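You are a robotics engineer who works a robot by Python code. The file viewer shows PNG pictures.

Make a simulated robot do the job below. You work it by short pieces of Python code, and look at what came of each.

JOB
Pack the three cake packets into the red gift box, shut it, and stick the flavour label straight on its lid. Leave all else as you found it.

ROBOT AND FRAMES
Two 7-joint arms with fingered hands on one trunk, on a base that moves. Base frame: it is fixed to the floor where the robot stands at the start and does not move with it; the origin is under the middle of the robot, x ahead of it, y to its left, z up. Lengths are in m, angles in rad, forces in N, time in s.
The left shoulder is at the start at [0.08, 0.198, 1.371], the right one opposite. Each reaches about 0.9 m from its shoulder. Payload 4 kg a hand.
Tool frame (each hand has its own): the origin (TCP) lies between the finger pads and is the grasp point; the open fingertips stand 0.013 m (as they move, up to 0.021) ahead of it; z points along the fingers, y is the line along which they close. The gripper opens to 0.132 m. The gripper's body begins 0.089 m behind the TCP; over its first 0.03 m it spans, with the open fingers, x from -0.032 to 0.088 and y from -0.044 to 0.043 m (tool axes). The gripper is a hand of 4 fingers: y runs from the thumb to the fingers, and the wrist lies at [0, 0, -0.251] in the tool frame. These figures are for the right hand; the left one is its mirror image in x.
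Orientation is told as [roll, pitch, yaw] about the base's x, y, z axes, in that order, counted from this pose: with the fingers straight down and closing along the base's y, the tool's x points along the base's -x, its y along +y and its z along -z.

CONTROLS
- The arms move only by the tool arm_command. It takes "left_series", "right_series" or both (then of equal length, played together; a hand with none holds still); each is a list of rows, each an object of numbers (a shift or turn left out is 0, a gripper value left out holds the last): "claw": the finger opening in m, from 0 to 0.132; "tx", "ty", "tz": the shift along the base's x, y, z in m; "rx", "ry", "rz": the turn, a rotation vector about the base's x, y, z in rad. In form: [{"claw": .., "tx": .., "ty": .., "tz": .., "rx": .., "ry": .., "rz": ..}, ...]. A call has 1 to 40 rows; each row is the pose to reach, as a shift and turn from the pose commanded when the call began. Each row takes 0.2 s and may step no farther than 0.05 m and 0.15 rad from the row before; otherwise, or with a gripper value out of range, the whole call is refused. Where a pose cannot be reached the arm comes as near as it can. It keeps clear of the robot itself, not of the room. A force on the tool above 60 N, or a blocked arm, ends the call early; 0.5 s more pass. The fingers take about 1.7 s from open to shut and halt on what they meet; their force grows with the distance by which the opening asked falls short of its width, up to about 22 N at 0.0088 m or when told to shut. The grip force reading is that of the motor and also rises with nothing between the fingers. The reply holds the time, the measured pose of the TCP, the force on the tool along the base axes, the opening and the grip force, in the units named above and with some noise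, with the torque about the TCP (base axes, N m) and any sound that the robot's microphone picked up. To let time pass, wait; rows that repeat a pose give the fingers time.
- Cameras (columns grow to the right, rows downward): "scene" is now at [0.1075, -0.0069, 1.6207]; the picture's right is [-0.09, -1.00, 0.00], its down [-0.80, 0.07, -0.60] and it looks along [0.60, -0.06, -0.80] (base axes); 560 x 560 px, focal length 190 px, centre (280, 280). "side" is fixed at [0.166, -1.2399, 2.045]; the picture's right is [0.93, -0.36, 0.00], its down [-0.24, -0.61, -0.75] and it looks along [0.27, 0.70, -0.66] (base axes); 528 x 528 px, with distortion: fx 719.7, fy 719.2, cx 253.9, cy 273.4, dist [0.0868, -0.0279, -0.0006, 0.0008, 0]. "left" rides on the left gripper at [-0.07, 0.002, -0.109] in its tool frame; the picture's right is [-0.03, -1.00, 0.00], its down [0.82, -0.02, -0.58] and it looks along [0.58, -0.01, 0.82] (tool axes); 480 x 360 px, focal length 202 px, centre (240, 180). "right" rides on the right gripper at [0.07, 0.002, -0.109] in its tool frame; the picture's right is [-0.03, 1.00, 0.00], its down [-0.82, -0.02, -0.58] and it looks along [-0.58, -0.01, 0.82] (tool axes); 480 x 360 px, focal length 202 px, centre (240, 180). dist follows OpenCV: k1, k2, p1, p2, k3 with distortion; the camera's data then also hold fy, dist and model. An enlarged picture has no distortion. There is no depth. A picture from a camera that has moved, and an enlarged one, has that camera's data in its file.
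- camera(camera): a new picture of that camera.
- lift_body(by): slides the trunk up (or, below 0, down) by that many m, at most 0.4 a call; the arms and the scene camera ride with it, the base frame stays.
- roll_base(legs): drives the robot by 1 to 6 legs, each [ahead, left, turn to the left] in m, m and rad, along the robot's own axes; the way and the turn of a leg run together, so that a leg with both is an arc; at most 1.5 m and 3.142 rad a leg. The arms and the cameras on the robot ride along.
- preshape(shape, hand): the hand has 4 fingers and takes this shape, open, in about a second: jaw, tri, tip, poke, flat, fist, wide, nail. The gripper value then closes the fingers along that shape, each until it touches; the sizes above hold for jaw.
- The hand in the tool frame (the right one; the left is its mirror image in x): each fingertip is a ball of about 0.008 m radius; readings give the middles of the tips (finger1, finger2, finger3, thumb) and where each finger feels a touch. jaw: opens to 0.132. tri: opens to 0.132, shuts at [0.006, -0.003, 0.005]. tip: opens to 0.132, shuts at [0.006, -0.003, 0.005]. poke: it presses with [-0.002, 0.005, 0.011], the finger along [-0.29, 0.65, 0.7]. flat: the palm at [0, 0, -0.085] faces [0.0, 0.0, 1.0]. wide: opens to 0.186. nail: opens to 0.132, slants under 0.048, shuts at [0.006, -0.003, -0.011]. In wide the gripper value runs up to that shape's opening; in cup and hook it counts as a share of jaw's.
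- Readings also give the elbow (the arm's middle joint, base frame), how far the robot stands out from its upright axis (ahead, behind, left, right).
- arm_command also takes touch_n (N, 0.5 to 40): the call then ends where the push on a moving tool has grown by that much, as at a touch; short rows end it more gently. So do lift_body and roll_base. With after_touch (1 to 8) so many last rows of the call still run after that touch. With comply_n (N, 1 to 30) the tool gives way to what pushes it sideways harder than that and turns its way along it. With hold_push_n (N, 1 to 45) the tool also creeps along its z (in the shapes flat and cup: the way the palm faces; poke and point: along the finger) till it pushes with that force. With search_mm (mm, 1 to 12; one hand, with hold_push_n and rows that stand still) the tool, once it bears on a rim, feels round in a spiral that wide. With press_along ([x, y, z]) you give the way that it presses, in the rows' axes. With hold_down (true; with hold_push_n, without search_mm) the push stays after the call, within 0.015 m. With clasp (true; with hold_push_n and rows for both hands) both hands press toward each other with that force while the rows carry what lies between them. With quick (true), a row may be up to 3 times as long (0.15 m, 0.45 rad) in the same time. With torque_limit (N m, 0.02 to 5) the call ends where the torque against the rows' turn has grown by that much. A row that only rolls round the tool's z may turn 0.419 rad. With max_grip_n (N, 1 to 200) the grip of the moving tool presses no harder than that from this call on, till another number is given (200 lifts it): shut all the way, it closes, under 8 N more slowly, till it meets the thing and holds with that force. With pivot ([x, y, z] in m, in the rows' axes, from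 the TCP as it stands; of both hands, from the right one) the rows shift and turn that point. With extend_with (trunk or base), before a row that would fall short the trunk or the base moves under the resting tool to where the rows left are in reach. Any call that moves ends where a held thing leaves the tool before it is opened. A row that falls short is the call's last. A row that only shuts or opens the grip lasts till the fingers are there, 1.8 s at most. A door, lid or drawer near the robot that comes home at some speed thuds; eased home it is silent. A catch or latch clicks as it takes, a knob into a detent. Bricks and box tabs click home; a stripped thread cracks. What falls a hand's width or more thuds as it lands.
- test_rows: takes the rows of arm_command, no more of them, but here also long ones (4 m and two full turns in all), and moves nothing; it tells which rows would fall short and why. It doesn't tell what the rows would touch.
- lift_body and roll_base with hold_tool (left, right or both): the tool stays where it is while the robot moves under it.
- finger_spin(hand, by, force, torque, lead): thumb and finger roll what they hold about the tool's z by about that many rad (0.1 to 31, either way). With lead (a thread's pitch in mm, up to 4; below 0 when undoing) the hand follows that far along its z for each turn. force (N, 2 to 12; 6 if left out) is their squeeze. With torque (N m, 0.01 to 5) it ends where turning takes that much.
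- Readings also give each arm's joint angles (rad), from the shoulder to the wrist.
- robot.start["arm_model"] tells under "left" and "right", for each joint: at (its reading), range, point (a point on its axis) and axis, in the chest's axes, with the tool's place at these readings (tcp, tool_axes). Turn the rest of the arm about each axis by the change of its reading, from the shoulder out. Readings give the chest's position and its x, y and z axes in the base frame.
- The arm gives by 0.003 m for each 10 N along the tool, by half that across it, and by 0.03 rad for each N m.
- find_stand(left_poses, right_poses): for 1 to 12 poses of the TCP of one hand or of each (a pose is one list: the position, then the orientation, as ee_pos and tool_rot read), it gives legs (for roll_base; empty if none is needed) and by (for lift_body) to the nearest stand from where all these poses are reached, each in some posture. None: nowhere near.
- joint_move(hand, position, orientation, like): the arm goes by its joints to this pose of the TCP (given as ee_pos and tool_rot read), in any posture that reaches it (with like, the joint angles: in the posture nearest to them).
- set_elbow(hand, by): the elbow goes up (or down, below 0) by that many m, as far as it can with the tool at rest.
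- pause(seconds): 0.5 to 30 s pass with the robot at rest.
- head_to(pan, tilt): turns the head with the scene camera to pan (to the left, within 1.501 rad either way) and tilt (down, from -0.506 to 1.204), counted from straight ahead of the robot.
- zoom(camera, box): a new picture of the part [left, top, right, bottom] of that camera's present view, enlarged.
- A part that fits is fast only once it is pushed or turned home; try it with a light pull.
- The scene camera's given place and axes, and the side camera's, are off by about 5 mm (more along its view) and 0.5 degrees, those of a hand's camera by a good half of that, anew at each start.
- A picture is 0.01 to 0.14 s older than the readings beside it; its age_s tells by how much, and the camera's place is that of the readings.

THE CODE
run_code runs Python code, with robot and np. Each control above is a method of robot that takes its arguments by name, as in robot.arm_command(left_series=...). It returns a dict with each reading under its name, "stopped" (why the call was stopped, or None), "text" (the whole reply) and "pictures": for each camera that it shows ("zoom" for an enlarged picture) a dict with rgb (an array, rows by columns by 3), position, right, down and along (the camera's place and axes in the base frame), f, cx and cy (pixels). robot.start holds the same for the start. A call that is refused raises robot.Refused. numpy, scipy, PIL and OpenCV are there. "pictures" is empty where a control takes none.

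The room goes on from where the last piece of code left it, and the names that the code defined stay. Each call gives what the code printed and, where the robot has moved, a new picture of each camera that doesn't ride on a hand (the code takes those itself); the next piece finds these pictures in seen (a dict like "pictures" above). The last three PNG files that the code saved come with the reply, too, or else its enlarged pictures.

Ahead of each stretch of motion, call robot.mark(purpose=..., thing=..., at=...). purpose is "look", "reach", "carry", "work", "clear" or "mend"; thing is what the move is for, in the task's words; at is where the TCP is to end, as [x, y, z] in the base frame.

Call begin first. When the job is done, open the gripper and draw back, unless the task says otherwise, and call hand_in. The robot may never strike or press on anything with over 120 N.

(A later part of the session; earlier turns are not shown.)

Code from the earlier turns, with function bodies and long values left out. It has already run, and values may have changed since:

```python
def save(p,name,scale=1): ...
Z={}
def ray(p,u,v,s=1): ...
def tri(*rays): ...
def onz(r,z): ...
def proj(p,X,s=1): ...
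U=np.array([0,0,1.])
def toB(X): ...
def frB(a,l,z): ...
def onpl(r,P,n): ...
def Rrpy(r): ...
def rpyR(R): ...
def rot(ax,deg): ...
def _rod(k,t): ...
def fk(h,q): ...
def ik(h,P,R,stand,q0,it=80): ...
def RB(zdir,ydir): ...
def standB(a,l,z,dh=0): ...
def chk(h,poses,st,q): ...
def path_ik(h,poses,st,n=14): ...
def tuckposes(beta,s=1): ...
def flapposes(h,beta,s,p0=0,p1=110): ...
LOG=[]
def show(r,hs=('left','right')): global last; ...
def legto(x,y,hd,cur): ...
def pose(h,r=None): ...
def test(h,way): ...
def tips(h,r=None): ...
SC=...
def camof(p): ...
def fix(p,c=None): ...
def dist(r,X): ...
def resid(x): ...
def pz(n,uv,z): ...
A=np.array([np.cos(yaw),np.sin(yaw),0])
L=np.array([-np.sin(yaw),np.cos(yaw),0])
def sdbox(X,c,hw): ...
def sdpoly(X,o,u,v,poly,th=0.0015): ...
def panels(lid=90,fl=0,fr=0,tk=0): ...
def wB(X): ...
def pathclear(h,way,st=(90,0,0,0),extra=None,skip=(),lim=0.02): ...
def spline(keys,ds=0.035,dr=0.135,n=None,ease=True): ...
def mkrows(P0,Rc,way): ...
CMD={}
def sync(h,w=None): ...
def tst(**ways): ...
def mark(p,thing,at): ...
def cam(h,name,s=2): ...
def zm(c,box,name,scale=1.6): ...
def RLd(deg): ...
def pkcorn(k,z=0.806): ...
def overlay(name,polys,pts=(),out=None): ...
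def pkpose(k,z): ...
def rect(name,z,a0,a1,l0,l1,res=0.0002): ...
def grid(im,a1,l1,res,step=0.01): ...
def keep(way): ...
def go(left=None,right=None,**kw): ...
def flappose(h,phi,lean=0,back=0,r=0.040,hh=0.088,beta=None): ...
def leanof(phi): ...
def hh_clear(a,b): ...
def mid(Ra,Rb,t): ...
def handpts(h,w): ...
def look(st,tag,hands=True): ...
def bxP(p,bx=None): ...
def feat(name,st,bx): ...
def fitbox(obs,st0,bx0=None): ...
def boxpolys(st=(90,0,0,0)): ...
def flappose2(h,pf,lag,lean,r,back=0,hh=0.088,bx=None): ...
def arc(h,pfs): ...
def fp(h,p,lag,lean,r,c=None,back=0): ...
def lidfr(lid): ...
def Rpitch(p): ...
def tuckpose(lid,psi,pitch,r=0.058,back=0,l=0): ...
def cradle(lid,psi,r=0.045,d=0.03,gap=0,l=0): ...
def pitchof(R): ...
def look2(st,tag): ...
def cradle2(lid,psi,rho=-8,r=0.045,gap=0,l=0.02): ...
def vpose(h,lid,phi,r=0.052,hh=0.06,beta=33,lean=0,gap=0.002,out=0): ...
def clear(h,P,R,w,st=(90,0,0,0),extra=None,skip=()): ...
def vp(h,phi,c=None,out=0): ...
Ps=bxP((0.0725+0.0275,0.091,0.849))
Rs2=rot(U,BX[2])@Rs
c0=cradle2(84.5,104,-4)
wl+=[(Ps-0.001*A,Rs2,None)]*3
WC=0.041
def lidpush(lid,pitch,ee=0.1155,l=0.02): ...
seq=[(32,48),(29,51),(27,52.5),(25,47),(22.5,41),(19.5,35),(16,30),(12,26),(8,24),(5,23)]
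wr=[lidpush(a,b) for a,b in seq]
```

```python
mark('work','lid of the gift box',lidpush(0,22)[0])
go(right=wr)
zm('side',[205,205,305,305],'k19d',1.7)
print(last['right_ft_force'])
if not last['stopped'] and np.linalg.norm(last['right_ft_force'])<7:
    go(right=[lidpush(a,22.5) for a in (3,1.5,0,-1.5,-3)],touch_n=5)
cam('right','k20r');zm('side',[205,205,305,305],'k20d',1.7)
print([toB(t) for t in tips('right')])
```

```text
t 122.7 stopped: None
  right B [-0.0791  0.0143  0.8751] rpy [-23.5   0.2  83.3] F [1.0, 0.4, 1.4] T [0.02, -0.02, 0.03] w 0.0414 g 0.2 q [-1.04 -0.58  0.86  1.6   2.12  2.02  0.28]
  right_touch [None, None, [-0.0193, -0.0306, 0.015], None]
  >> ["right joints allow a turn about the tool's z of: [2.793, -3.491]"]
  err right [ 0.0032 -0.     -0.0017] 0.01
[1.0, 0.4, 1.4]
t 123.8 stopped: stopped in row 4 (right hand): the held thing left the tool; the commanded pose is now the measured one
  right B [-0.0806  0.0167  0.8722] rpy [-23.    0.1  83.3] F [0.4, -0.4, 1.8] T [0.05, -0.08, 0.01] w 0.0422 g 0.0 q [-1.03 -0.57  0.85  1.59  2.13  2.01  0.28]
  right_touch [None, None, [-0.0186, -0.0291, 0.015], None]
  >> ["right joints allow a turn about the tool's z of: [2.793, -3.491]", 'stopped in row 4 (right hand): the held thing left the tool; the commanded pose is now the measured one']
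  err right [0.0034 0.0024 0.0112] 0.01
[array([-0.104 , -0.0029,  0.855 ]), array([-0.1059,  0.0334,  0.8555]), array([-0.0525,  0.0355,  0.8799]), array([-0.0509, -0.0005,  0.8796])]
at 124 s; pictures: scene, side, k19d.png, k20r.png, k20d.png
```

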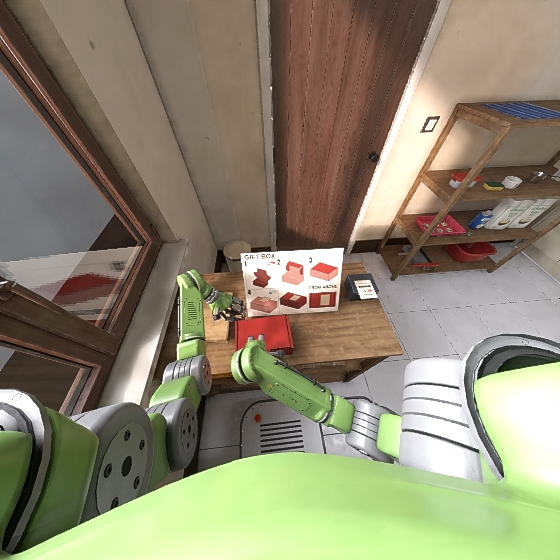

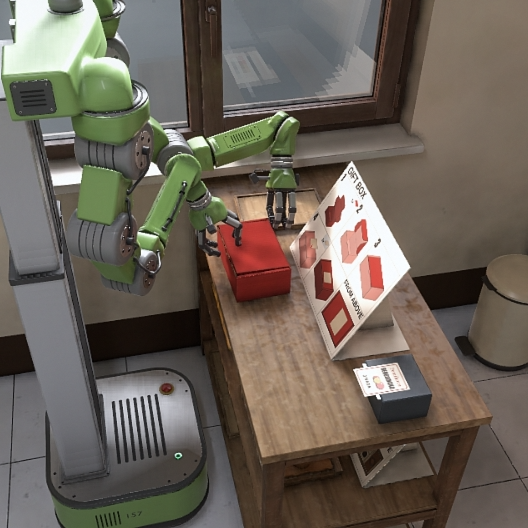

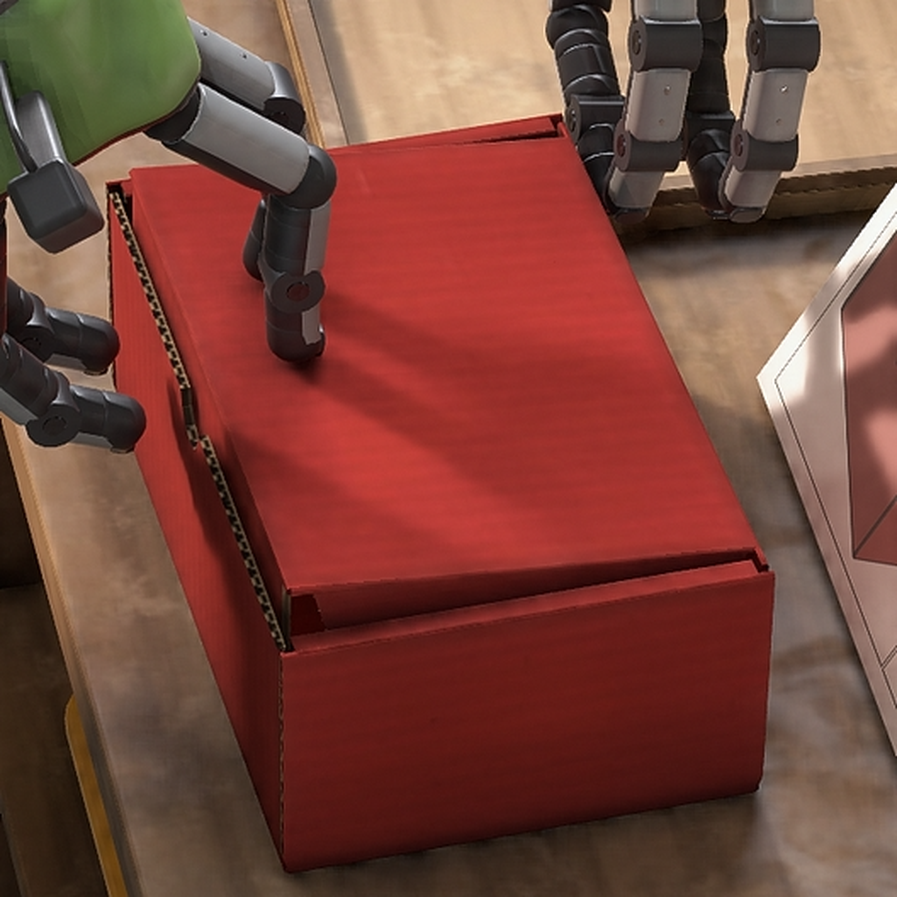

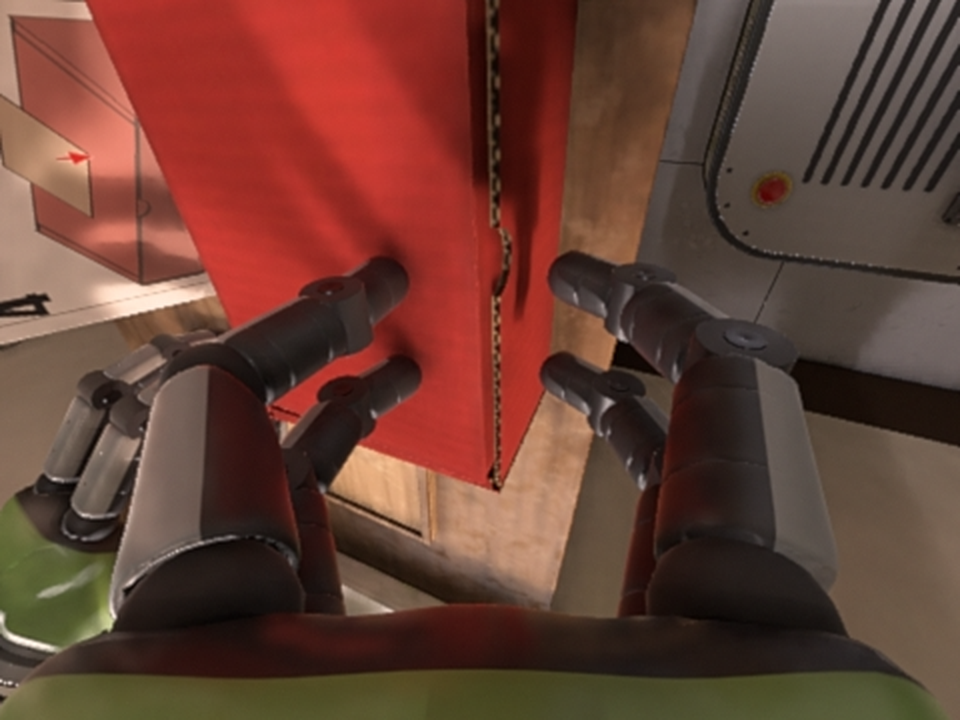

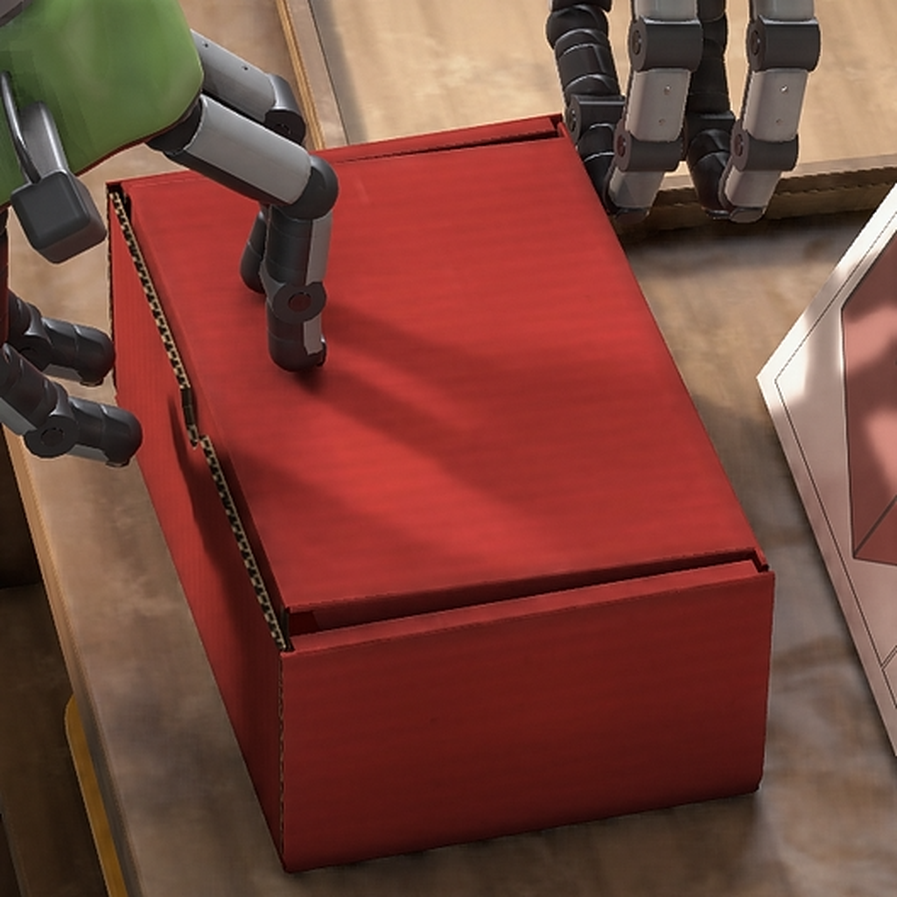

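```python
P,R,_=CMD['right']
go(right=[(P-d*U,R,None) for d in (0.002,0.004,0.006,0.008,0.010)],touch_n=5)
cam('right','k21r');zm('side',[205,205,305,305],'k21d',1.7)
print([toB(t) for t in tips('right')]);print(last['text'])
```

```text
t 125.3 stopped: None
  right B [-0.0807  0.0146  0.8624] rpy [-23.1   0.1  83.3] F [-0.3, -0.2, 4.1] T [0.02, -0.14, 0.0] w 0.0423 g 0.1 q [-1.03 -0.56  0.82  1.58  2.15  1.97  0.31]
  right_touch [None, None, [-0.0187, -0.0282, 0.0145], None]
  >> ["right joints allow a turn about the tool's z of: [2.793, -3.491]"]
  err right [-0.0001 -0.002   0.0002] 0.002
[array([-0.1041, -0.005 ,  0.8452]), array([-0.106 ,  0.0314,  0.8456]), array([-0.0526,  0.0335,  0.8702]), array([-0.0509, -0.0025,  0.8699])]
t: 125.3
left_ee_pos: [0.8033, 0.1854, 0.8502]
left_tool_rot: [0.573, -0.17, 3.017]
left_ft_force: [-0.8, 0.6, -0.4]
left_wrist_torque: [0.01, 0.0, -0.03]
left_width: 0.0045
left_grasp_force: 0.0
left_shape: jaw
left_fingertips: [[-0.0179, 0.0086, 0.0053], [0.0177, 0.0105, 0.0047], [0.0182, -0.0102, 0.0053], [-0.0189, -0.0097, 0.0049]]
left_joint angles: [0.152, 0.162, 0.384, 1.169, 2.773, 2.45, 0.681]
left_elbow: [0.549, 0.3099, 1.0524]
right_ee_pos: [0.6295, 0.1348, 0.8624]
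right_tool_rot: [-0.404, 0.002, 1.454]
right_ft_force: [-0.3, -0.2, 4.1]
right_wrist_torque: [0.02, -0.14, 0.0]
right_width: 0.0423
right_grasp_force: 0.1
right_shape: jaw
right_fingertips: [[0.0187, 0.0289, 0.0064], [-0.0177, 0.0293, 0.0057], [-0.0178, -0.0295, 0.0041], [0.0182, -0.0297, 0.0046]]
right_touch: [-, -, [-0.0187, -0.0282, 0.0145], -]
right_joint angles: [-1.035, -0.565, 0.824, 1.583, 2.154, 1.97, 0.311]
right_elbow: [0.3402, -0.0908, 1.046]
right joints allow a turn about the tool's z of: [2.793, -3.491]
trunk travel left (down, up): [-0.751, 0.089]
robot x, y, heading: [0.3008, 0.1257, -0.143]
stands out: [0.591, 0.275, 0.323, 0.36]
chest position: [0.2983, 0.1274, 1.3421]
chest axes: [[0.9899, -0.142, -0.0013], [0.142, 0.9899, -0.0002], [0.0013, 0.0, 1.0]]
head pan, tilt: [-0.094, 0.925]
at 125 s; pictures: scene, side, k21r.png, k21d.png
```

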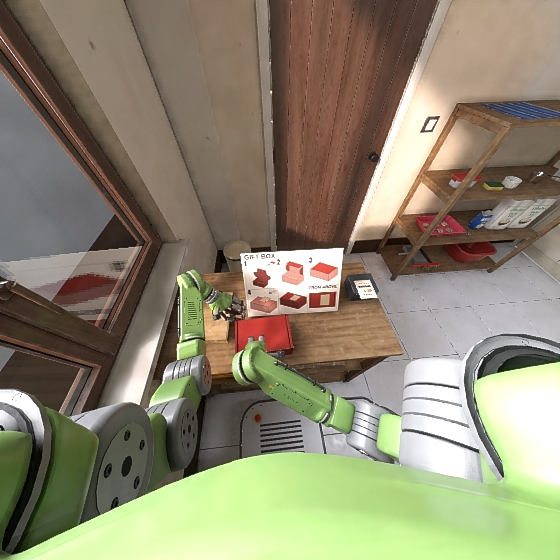

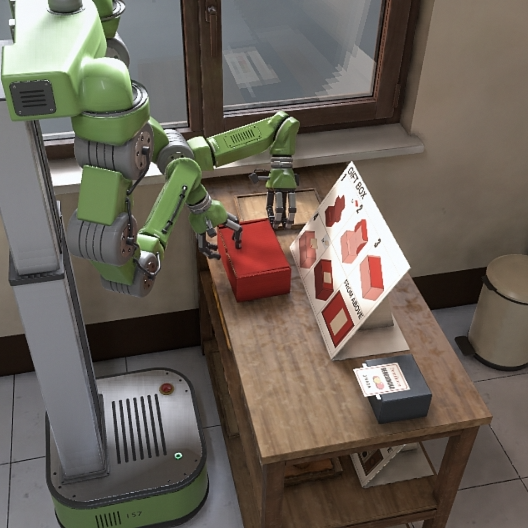

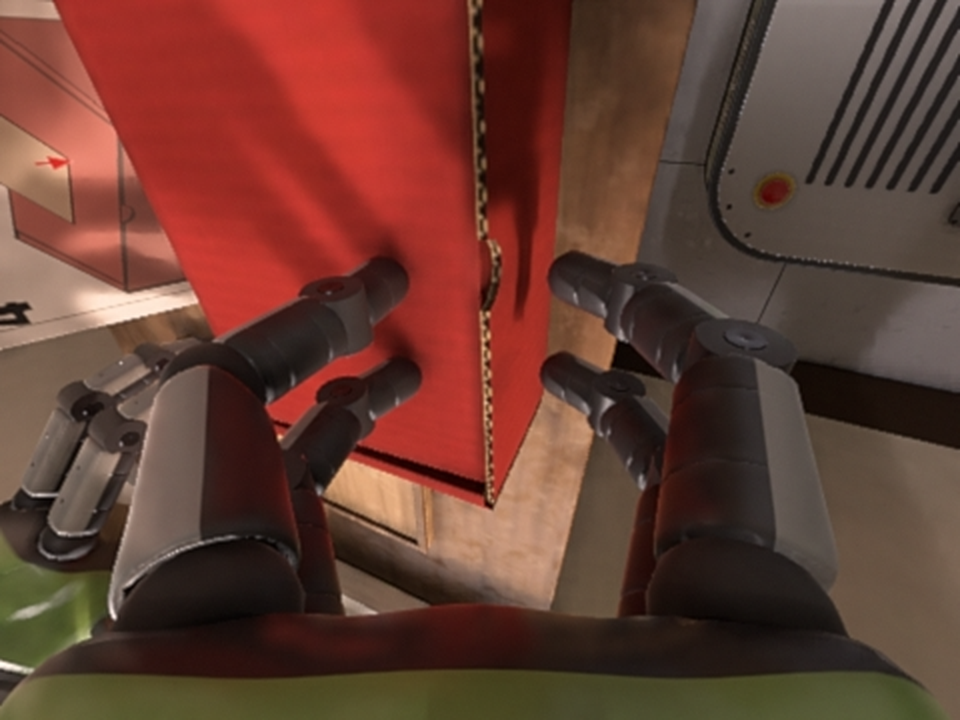

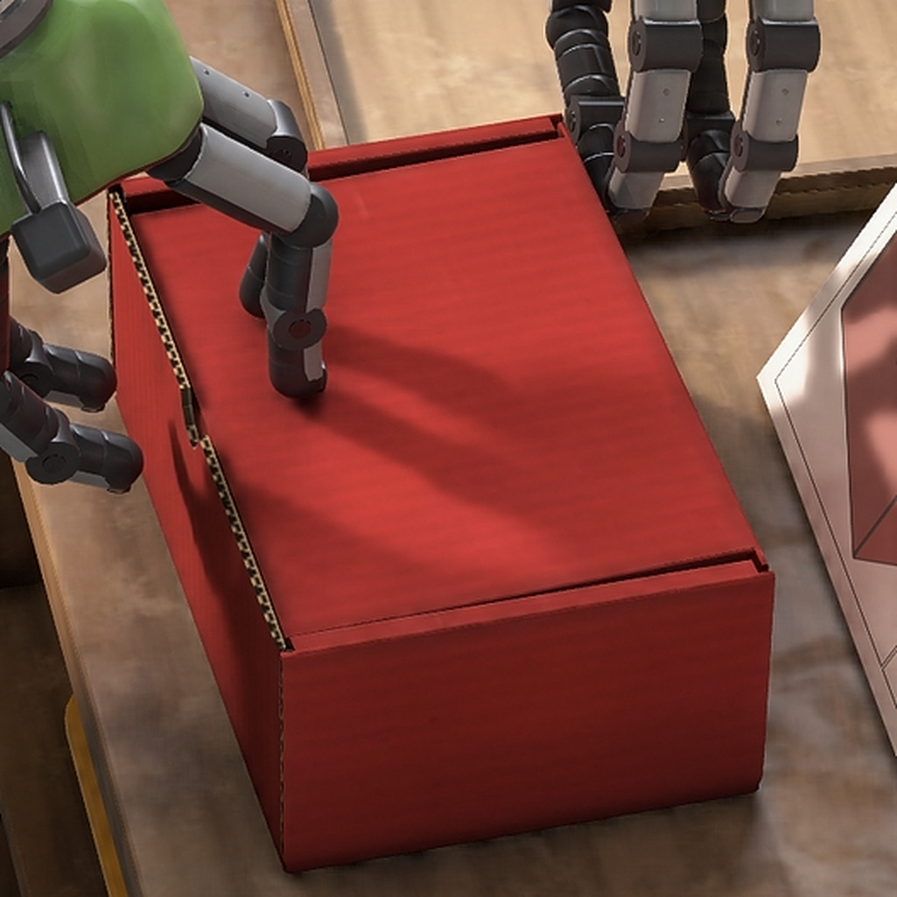

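```python
import inspect
print(last['text'])
zm('scene',[205,270,315,380],'s1'); zm('side',[205,205,305,305],'d1',1.7)
```

```text
t: 125.3
left_ee_pos: [0.8033, 0.1854, 0.8502]
left_tool_rot: [0.573, -0.17, 3.017]
left_ft_force: [-0.8, 0.6, -0.4]
left_wrist_torque: [0.01, 0.0, -0.03]
left_width: 0.0045
left_grasp_force: 0.0
left_shape: jaw
left_fingertips: [[-0.0179, 0.0086, 0.0053], [0.0177, 0.0105, 0.0047], [0.0182, -0.0102, 0.0053], [-0.0189, -0.0097, 0.0049]]
left_joint angles: [0.152, 0.162, 0.384, 1.169, 2.773, 2.45, 0.681]
left_elbow: [0.549, 0.3099, 1.0524]
right_ee_pos: [0.6295, 0.1348, 0.8624]
right_tool_rot: [-0.404, 0.002, 1.454]
right_ft_force: [-0.3, -0.2, 4.1]
right_wrist_torque: [0.02, -0.14, 0.0]
right_width: 0.0423
right_grasp_force: 0.1
right_shape: jaw
right_fingertips: [[0.0187, 0.0289, 0.0064], [-0.0177, 0.0293, 0.0057], [-0.0178, -0.0295, 0.0041], [0.0182, -0.0297, 0.0046]]
right_touch: [-, -, [-0.0187, -0.0282, 0.0145], -]
right_joint angles: [-1.035, -0.565, 0.824, 1.583, 2.154, 1.97, 0.311]
right_elbow: [0.3402, -0.0908, 1.046]
right joints allow a turn about the tool's z of: [2.793, -3.491]
trunk travel left (down, up): [-0.751, 0.089]
robot x, y, heading: [0.3008, 0.1257, -0.143]
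stands out: [0.591, 0.275, 0.323, 0.36]
chest position: [0.2983, 0.1274, 1.3421]
chest axes: [[0.9899, -0.142, -0.0013], [0.142, 0.9899, -0.0002], [0.0013, 0.0, 1.0]]
head pan, tilt: [-0.094, 0.925]
at 125 s; pictures: s1.png, d1.png
```

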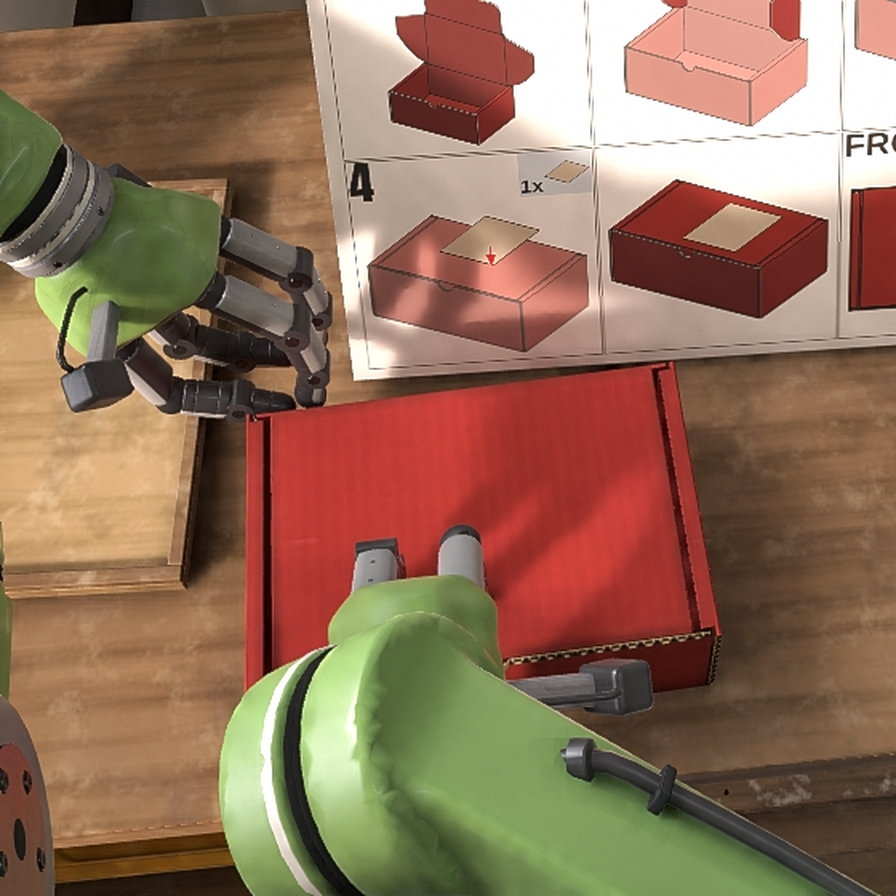

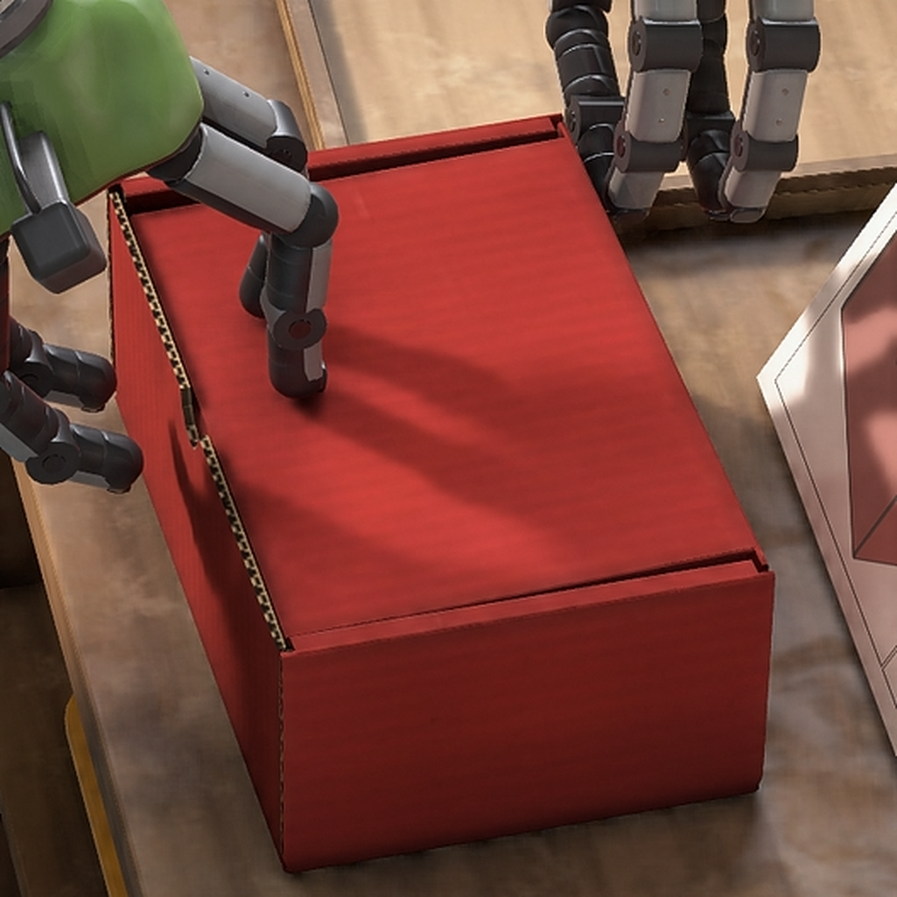

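```python
mark('work','red gift box lid',pose('right')[0])
r=robot.pause(seconds=8);show(r)
print(r['text'][:400])
```

```text
t 133.3 stopped: None
  left B [0.0835 0.0912 0.8502] rpy [ 32.8  -9.7 172.9] F [-0.7, -0.3, -0.1] T [0.0, 0.0, 0.02] w 0.0045 g 0.0 q [0.15 0.16 0.38 1.17 2.77 2.45 0.68]
  right B [-0.0809  0.0147  0.8628] rpy [-23.3  -0.1  83.2] F [-0.2, -0.5, 3.8] T [0.03, -0.13, -0.06] w 0.0421 g 0.1 q [-1.03 -0.57  0.82  1.58  2.15  1.97  0.31]
  right_touch [None, None, [-0.0179, -0.0275, 0.0139], None]
t: 133.3
left_ee_pos: [0.8034, 0.1855, 0.8502]
left_tool_rot: [0.573, -0.17, 3.017]
left_ft_force: [-0.7, -0.3, -0.1]
left_mean force: [-0.02, 0.04, 0.05]
left_wrist_torque: [0.0, 0.0, 0.02]
left_width: 0.0045
left_grasp_force: 0.0
left_shape: jaw
left_fingertips: [[-0.0179, 0.0086, 0.0053], [0.0177, 0.0105, 0.0047], [0.0182, -0.0102, 0.0053], [-0.0189, -0.0097, 0.0049]]
left_joint angles: [0.152,
at 133 s; pictures: scene, side
```

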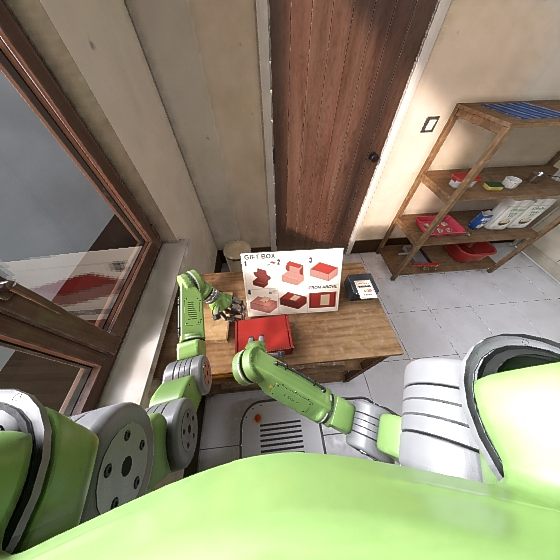

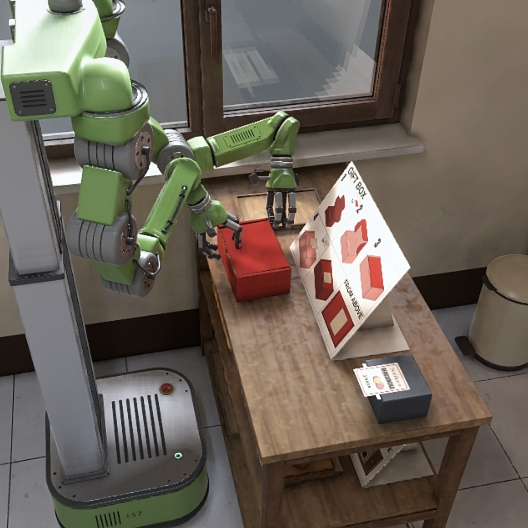

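```python
print(last['right_mean force'])
ks=set()
for r in LOG: ks|=set(r.keys())
print(ks)
for r in LOG[-8:]:
    print(r['t'],r['stopped'],toB(r['right_ee_pos']),r['right_ft_force'],r.get('right_mean force'),[l for l in r['text'].split('\n') if 'ound' in l or 'click' in l])
zm('scene',[275,248,345,318],'c1'); zm('scene',[238,248,308,318],'c2')
```

```text
[-0.66, -1.2, 4.7]
{'left_elbow', 'right_ft_force', 'right_fingertips', 'stopped in row 3 (left hand)', 'left_joint angles', 'right_ee_pos', 'left_ee_pos', 'stands out', 'head pan, tilt', 'right_mean force', 'pictures', 'robot x, y, heading', 'stopped in row 4 (right hand)', 'left_wrist_torque', 'stopped in row 5 (left hand)', 'right_width', 'left_ft_force', 'left_mean force', 'right_touch', 'stopped in row 11 (left hand)', 'stopped', 'right_grasp_force', 'right_elbow', 'trunk travel left (down, up)', 'left_touch', 'right_wrist_torque', 'left_fingertips', 'stopped in row 7 (right hand)', 'right hand out of reach, approached as far as the arm can', 'right_joint angles', 'right_shape', 'right_tool_rot', "right joints allow a turn about the tool's z of", 'chest axes', 'left_shape', 'left_grasp_force', 'left_tool_rot', 'stopped in row 4 (left hand)', 'text', 'chest position', 'left_width', 't', "left joints allow a turn about the tool's z of"}
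118.7 None [-0.027   0.0169  0.961 ] [0.7, -0.5, 1.9] None []
118.7 None [-0.027   0.0169  0.961 ] [0.7, -0.5, 1.9] None []
120.3 None [-0.0518  0.0159  0.9217] [-1.8, 0.3, 1.6] None []
120.3 None [-0.0518  0.0159  0.9217] [-1.8, 0.3, 1.6] None []
122.7 None [-0.0791  0.0143  0.8751] [1.0, 0.4, 1.4] None []
123.8 stopped in row 4 (right hand): the held thing left the tool; the commanded pose is now the measured one [-0.0806  0.0167  0.8722] [0.4, -0.4, 1.8] None []
125.3 None [-0.0807  0.0146  0.8624] [-0.3, -0.2, 4.1] None []
133.3 None [-0.0809  0.0147  0.8628] [-0.2, -0.5, 3.8] [-0.66, -1.2, 4.7] []
at 133 s; pictures: c1.png, c2.png
```

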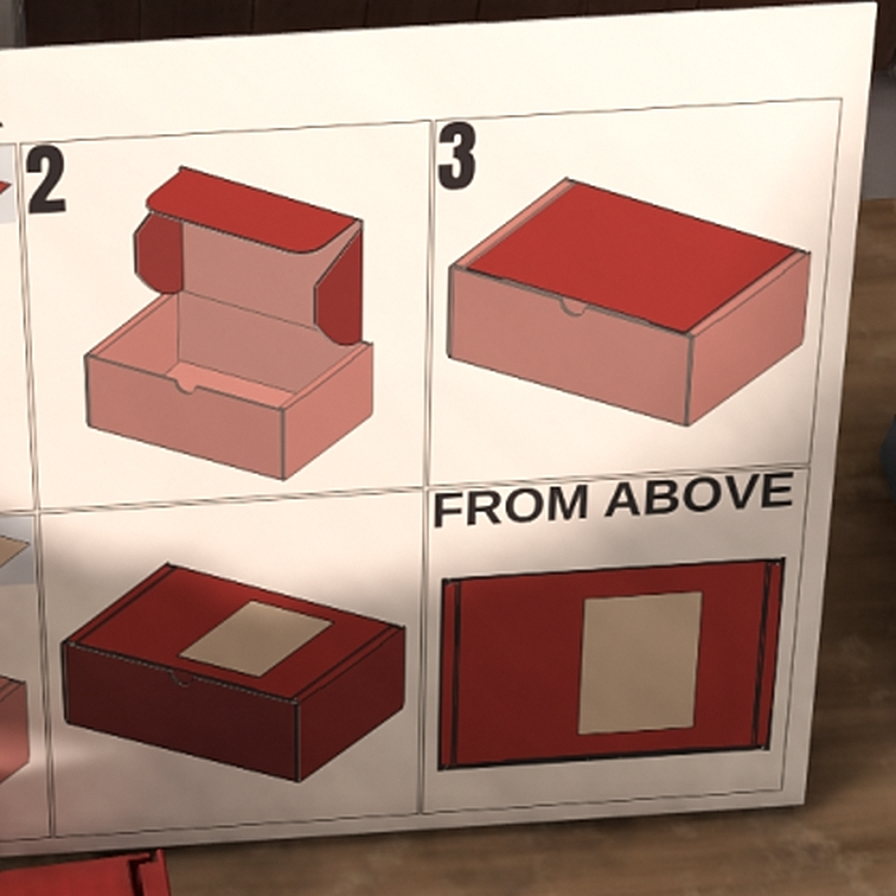

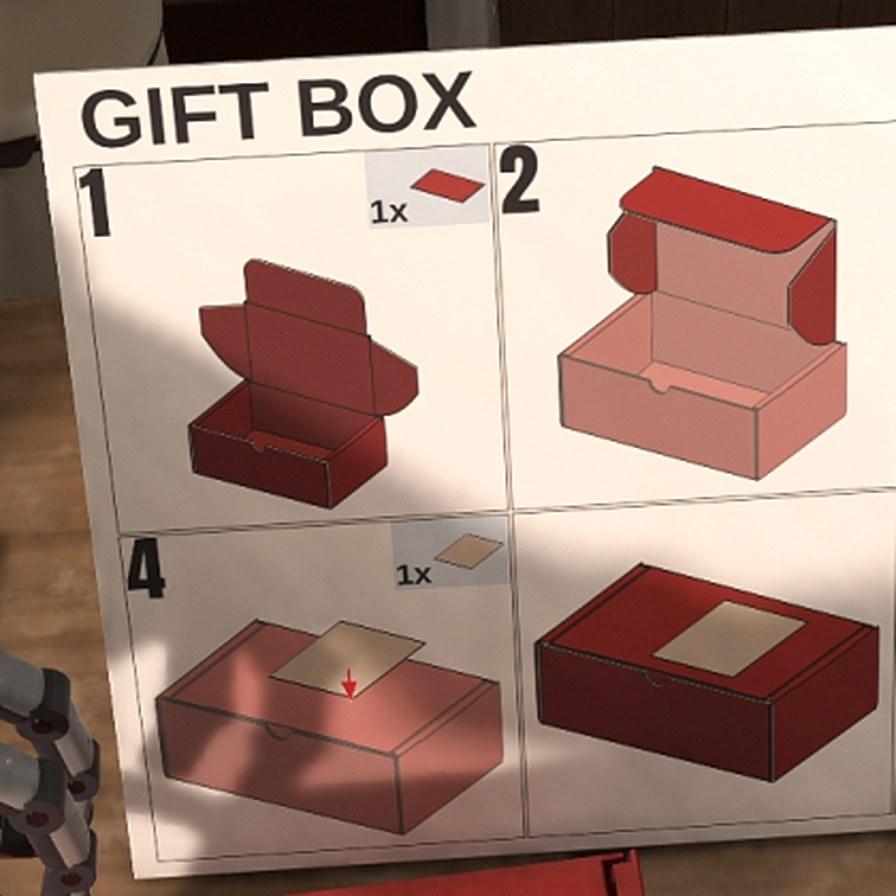

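```python
P,R,w=CMD['right']
way=[(P+U*d,R,None) for d in (0.003,0.008,0.016,0.026,0.034)]
mark('clear','red gift box lid',way[-1][0])
r=go(right=way);show(r)
zm('scene',[205,270,315,380],'s2'); zm('side',[205,205,305,305],'d2',1.7)
```

```text
t 134.6 stopped: None
  right B [-0.0805  0.0142  0.8954] rpy [-22.9   0.1  83.3] F [0.6, 0.4, -0.1] T [0.01, 0.0, 0.01] w 0.042 g 0.0 q [-1.03 -0.59  0.91  1.6   2.09  2.09  0.21]
  >> ["right joints allow a turn about the tool's z of: [2.967, -3.491]"]
  err right [ 0.0001 -0.0024 -0.0008] 0.003
t 134.6 stopped: None
  left B [0.0836 0.0914 0.8501] rpy [ 32.8  -9.7 172.9] F [-0.6, 0.8, 0.7] T [0.0, 0.01, -0.03] w 0.0045 g 0.0 q [0.15 0.16 0.38 1.17 2.77 2.45 0.68]
  right B [-0.0805  0.0142  0.8954] rpy [-22.9   0.1  83.3] F [0.6, 0.4, -0.1] T [0.01, 0.0, 0.01] w 0.042 g 0.0 q [-1.03 -0.59  0.91  1.6   2.09  2.09  0.21]
at 135 s; pictures: scene, side, s2.png, d2.png
```

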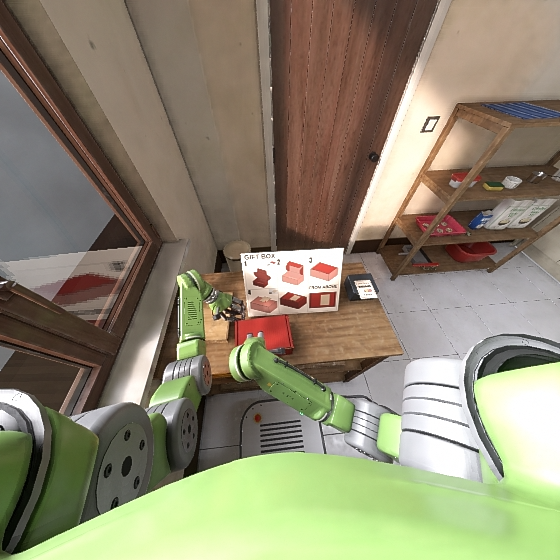

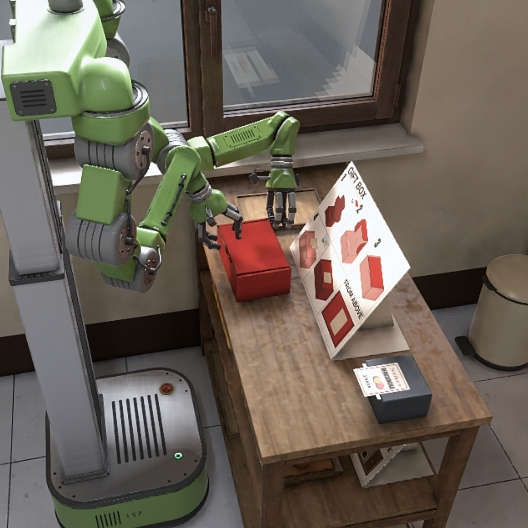

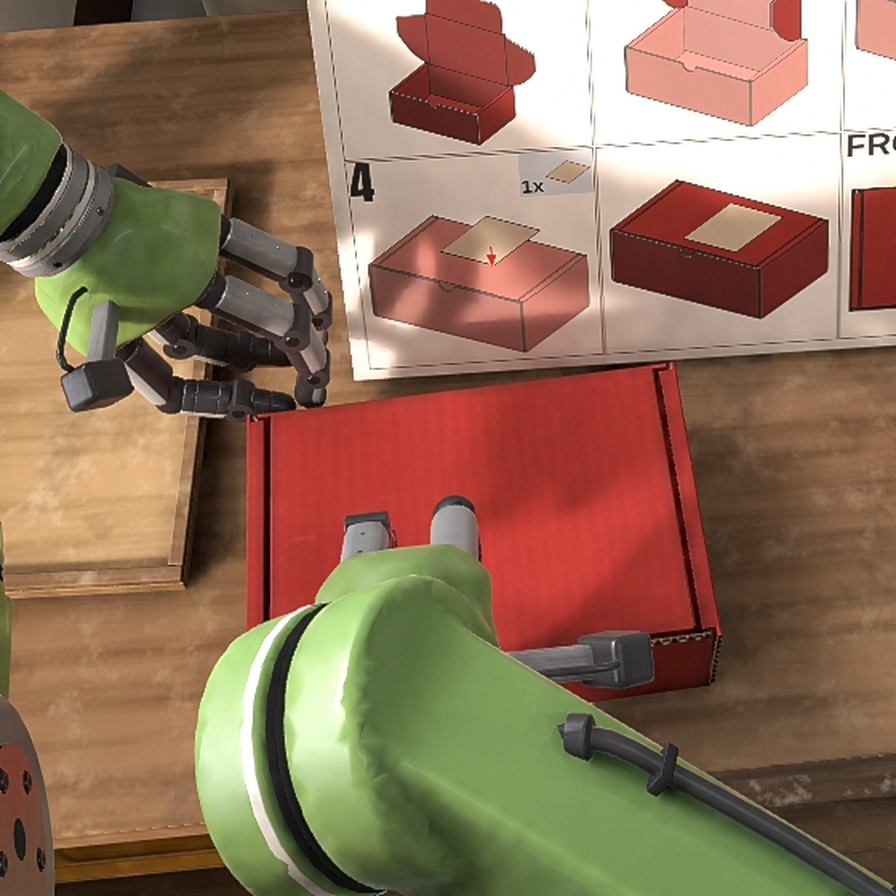

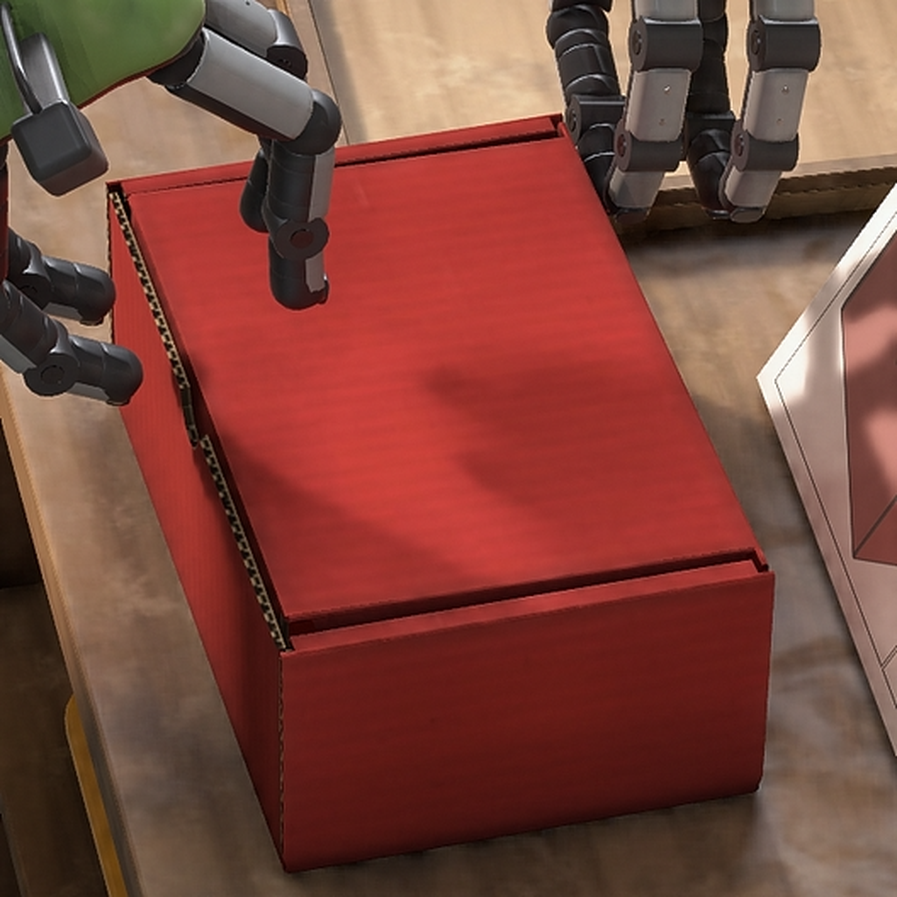

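```python
zm('scene',[262,305,302,365],'s3'); zm('side',[225,255,295,305],'d3',1.7); zm('side',[212,212,282,262],'d4',1.7)
for n in ['s3','d3','d4']: print(n,Z[n]['rgb'].shape,Z[n]['f'])
```

```text
s3 (560, 560, 3) 1778.1
d3 (528, 528, 3) 5427.3
d4 (528, 528, 3) 5433.7
at 135 s; pictures: s3.png, d3.png, d4.png
```

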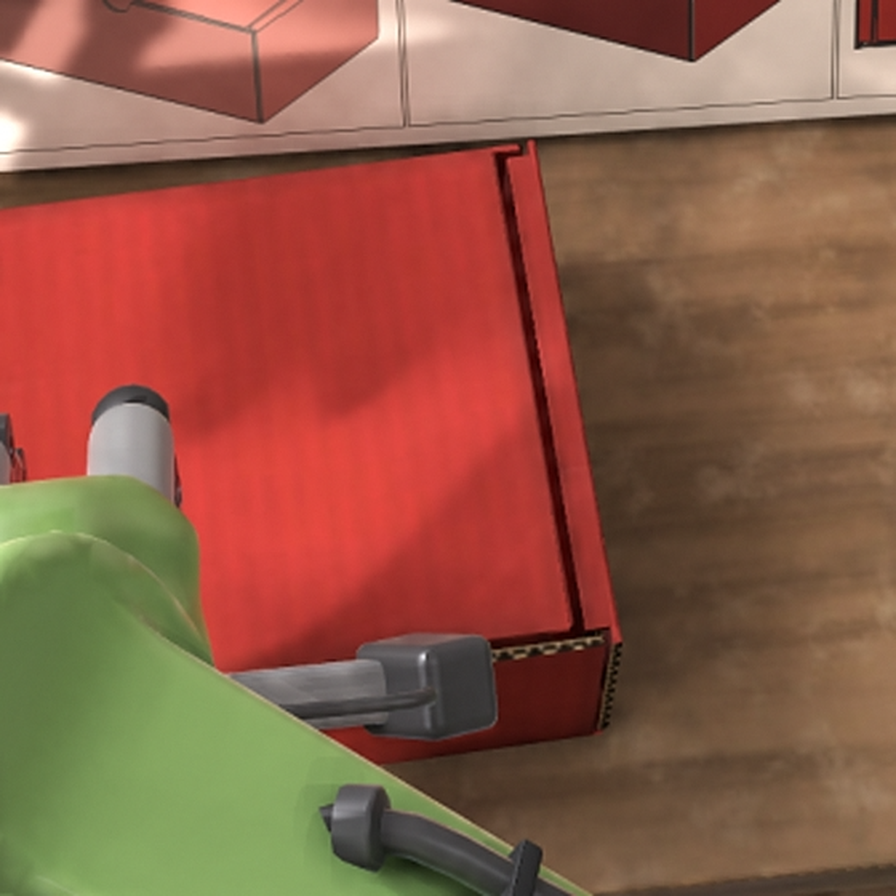

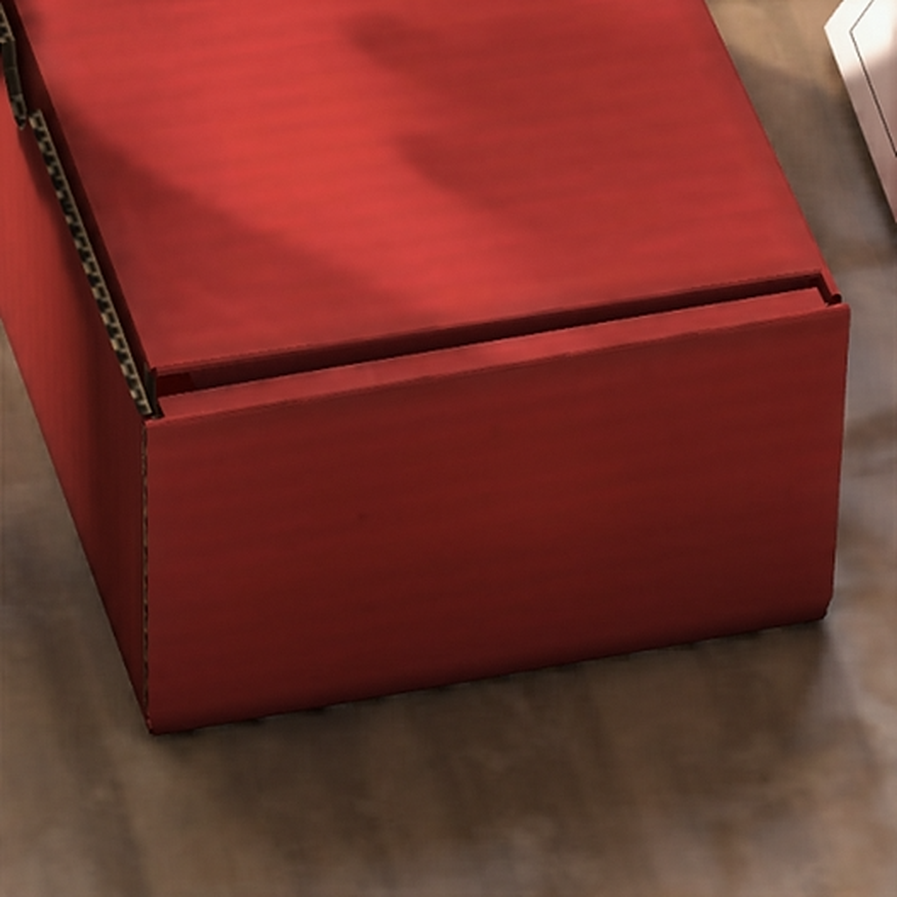

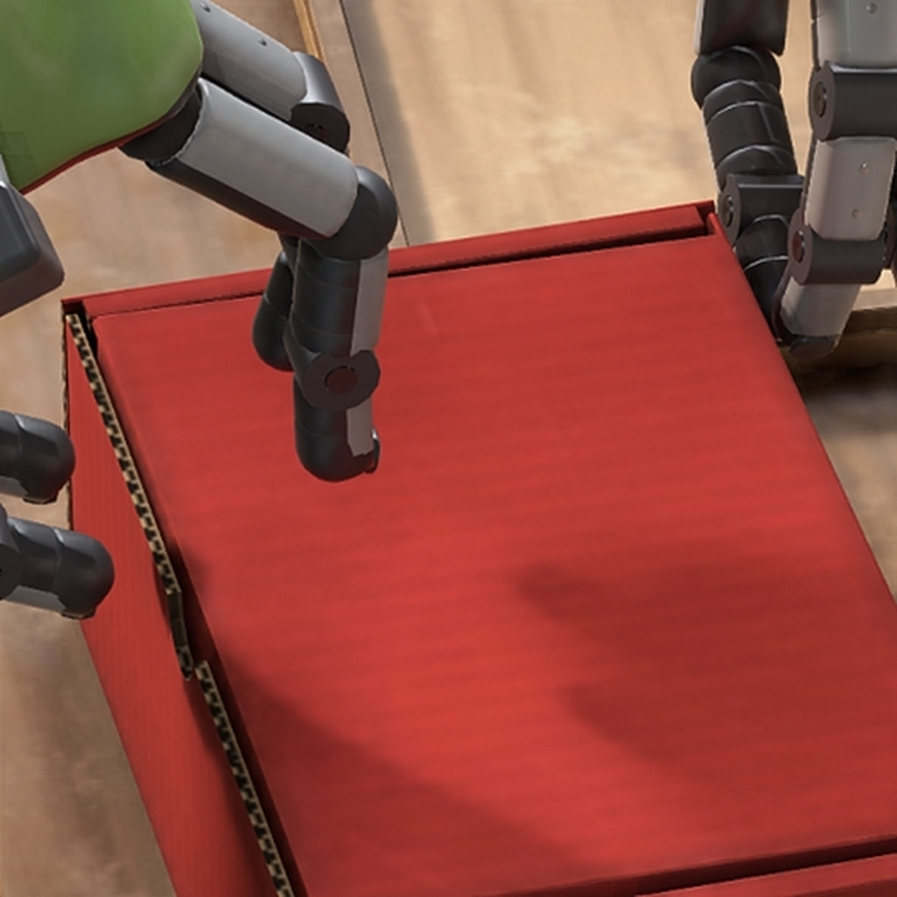

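```python
def T2(n1,uv1,n2,uv2):
    r=tri(ray(fix(Z[n1]),*uv1,SC[n1]),ray(fix(Z[n2]),*uv2,SC[n2]))
    return r
for nm,a,b in [('lidFR',(568,627),(156,368)),('lidBR',(495,150),(820,270)),('wallFR',(620,643),(147,422)),('wallBR',(535,142),(850,308)),('FRb',(603,733),(152,735))]:
    r=T2('s3',a,'d3',b); print(nm,r if not isinstance(r,np.ndarray) else toB(r))
r=T2('s2',(247,415),'d4',(711,201));print('wallBL',r if not isinstance(r,np.ndarray) else toB(r))
r=T2('s2',(272,417),'d4',(707,237));print('lidBL',r if not isinstance(r,np.ndarray) else toB(r))
bx,st=fitbox([('s3','FR',(620,643)),('d3','FR',(147,422)),('s3','BR',(535,142)),('d3','BR',(850,308)),('s2','BL',(247,415)),('d4','BL',(711,201)),('d4','FL',(62,300))],(0,90,90,90))
print(bx)
```

```text
lidFR (array([0.619 , 0.0177, 0.8667]), np.float64(0.0012))
lidBR (array([0.7521, 0.0017, 0.8652]), np.float64(0.0002))
wallFR (array([0.6126, 0.0057, 0.8647]), np.float64(0.0014))
wallBR (array([ 0.7528, -0.0101,  0.8643]), np.float64(0.001))
FRb (array([0.6137, 0.0058, 0.7813]), np.float64(0.001))
wallBL (array([0.7772, 0.209 , 0.8628]), np.float64(0.0001))
lidBL (array([0.7718, 0.1966, 0.864 ]), np.float64(0.0011))
box [-12.9  -3.4   2.5] lid,fl,fr,tk [ 0. 90. 90. 90.] res [1.2 0.7 0.6 0.7 0.6 1.2 1.5]
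[-0.0129 -0.0034  2.459 ]
at 135 s; pictures: none, as the robot has not moved
```

```python
BX=np.array([-0.0129,-0.0034,2.4])
zm('side',[345,345,435,435],'L1',1.7); zm('scene',[342,268,384,310],'L2'); zm('side',[348,355,398,405],'L3',1.7)
```

```text
at 135 s; pictures: L1.png, L2.png, L3.png
```

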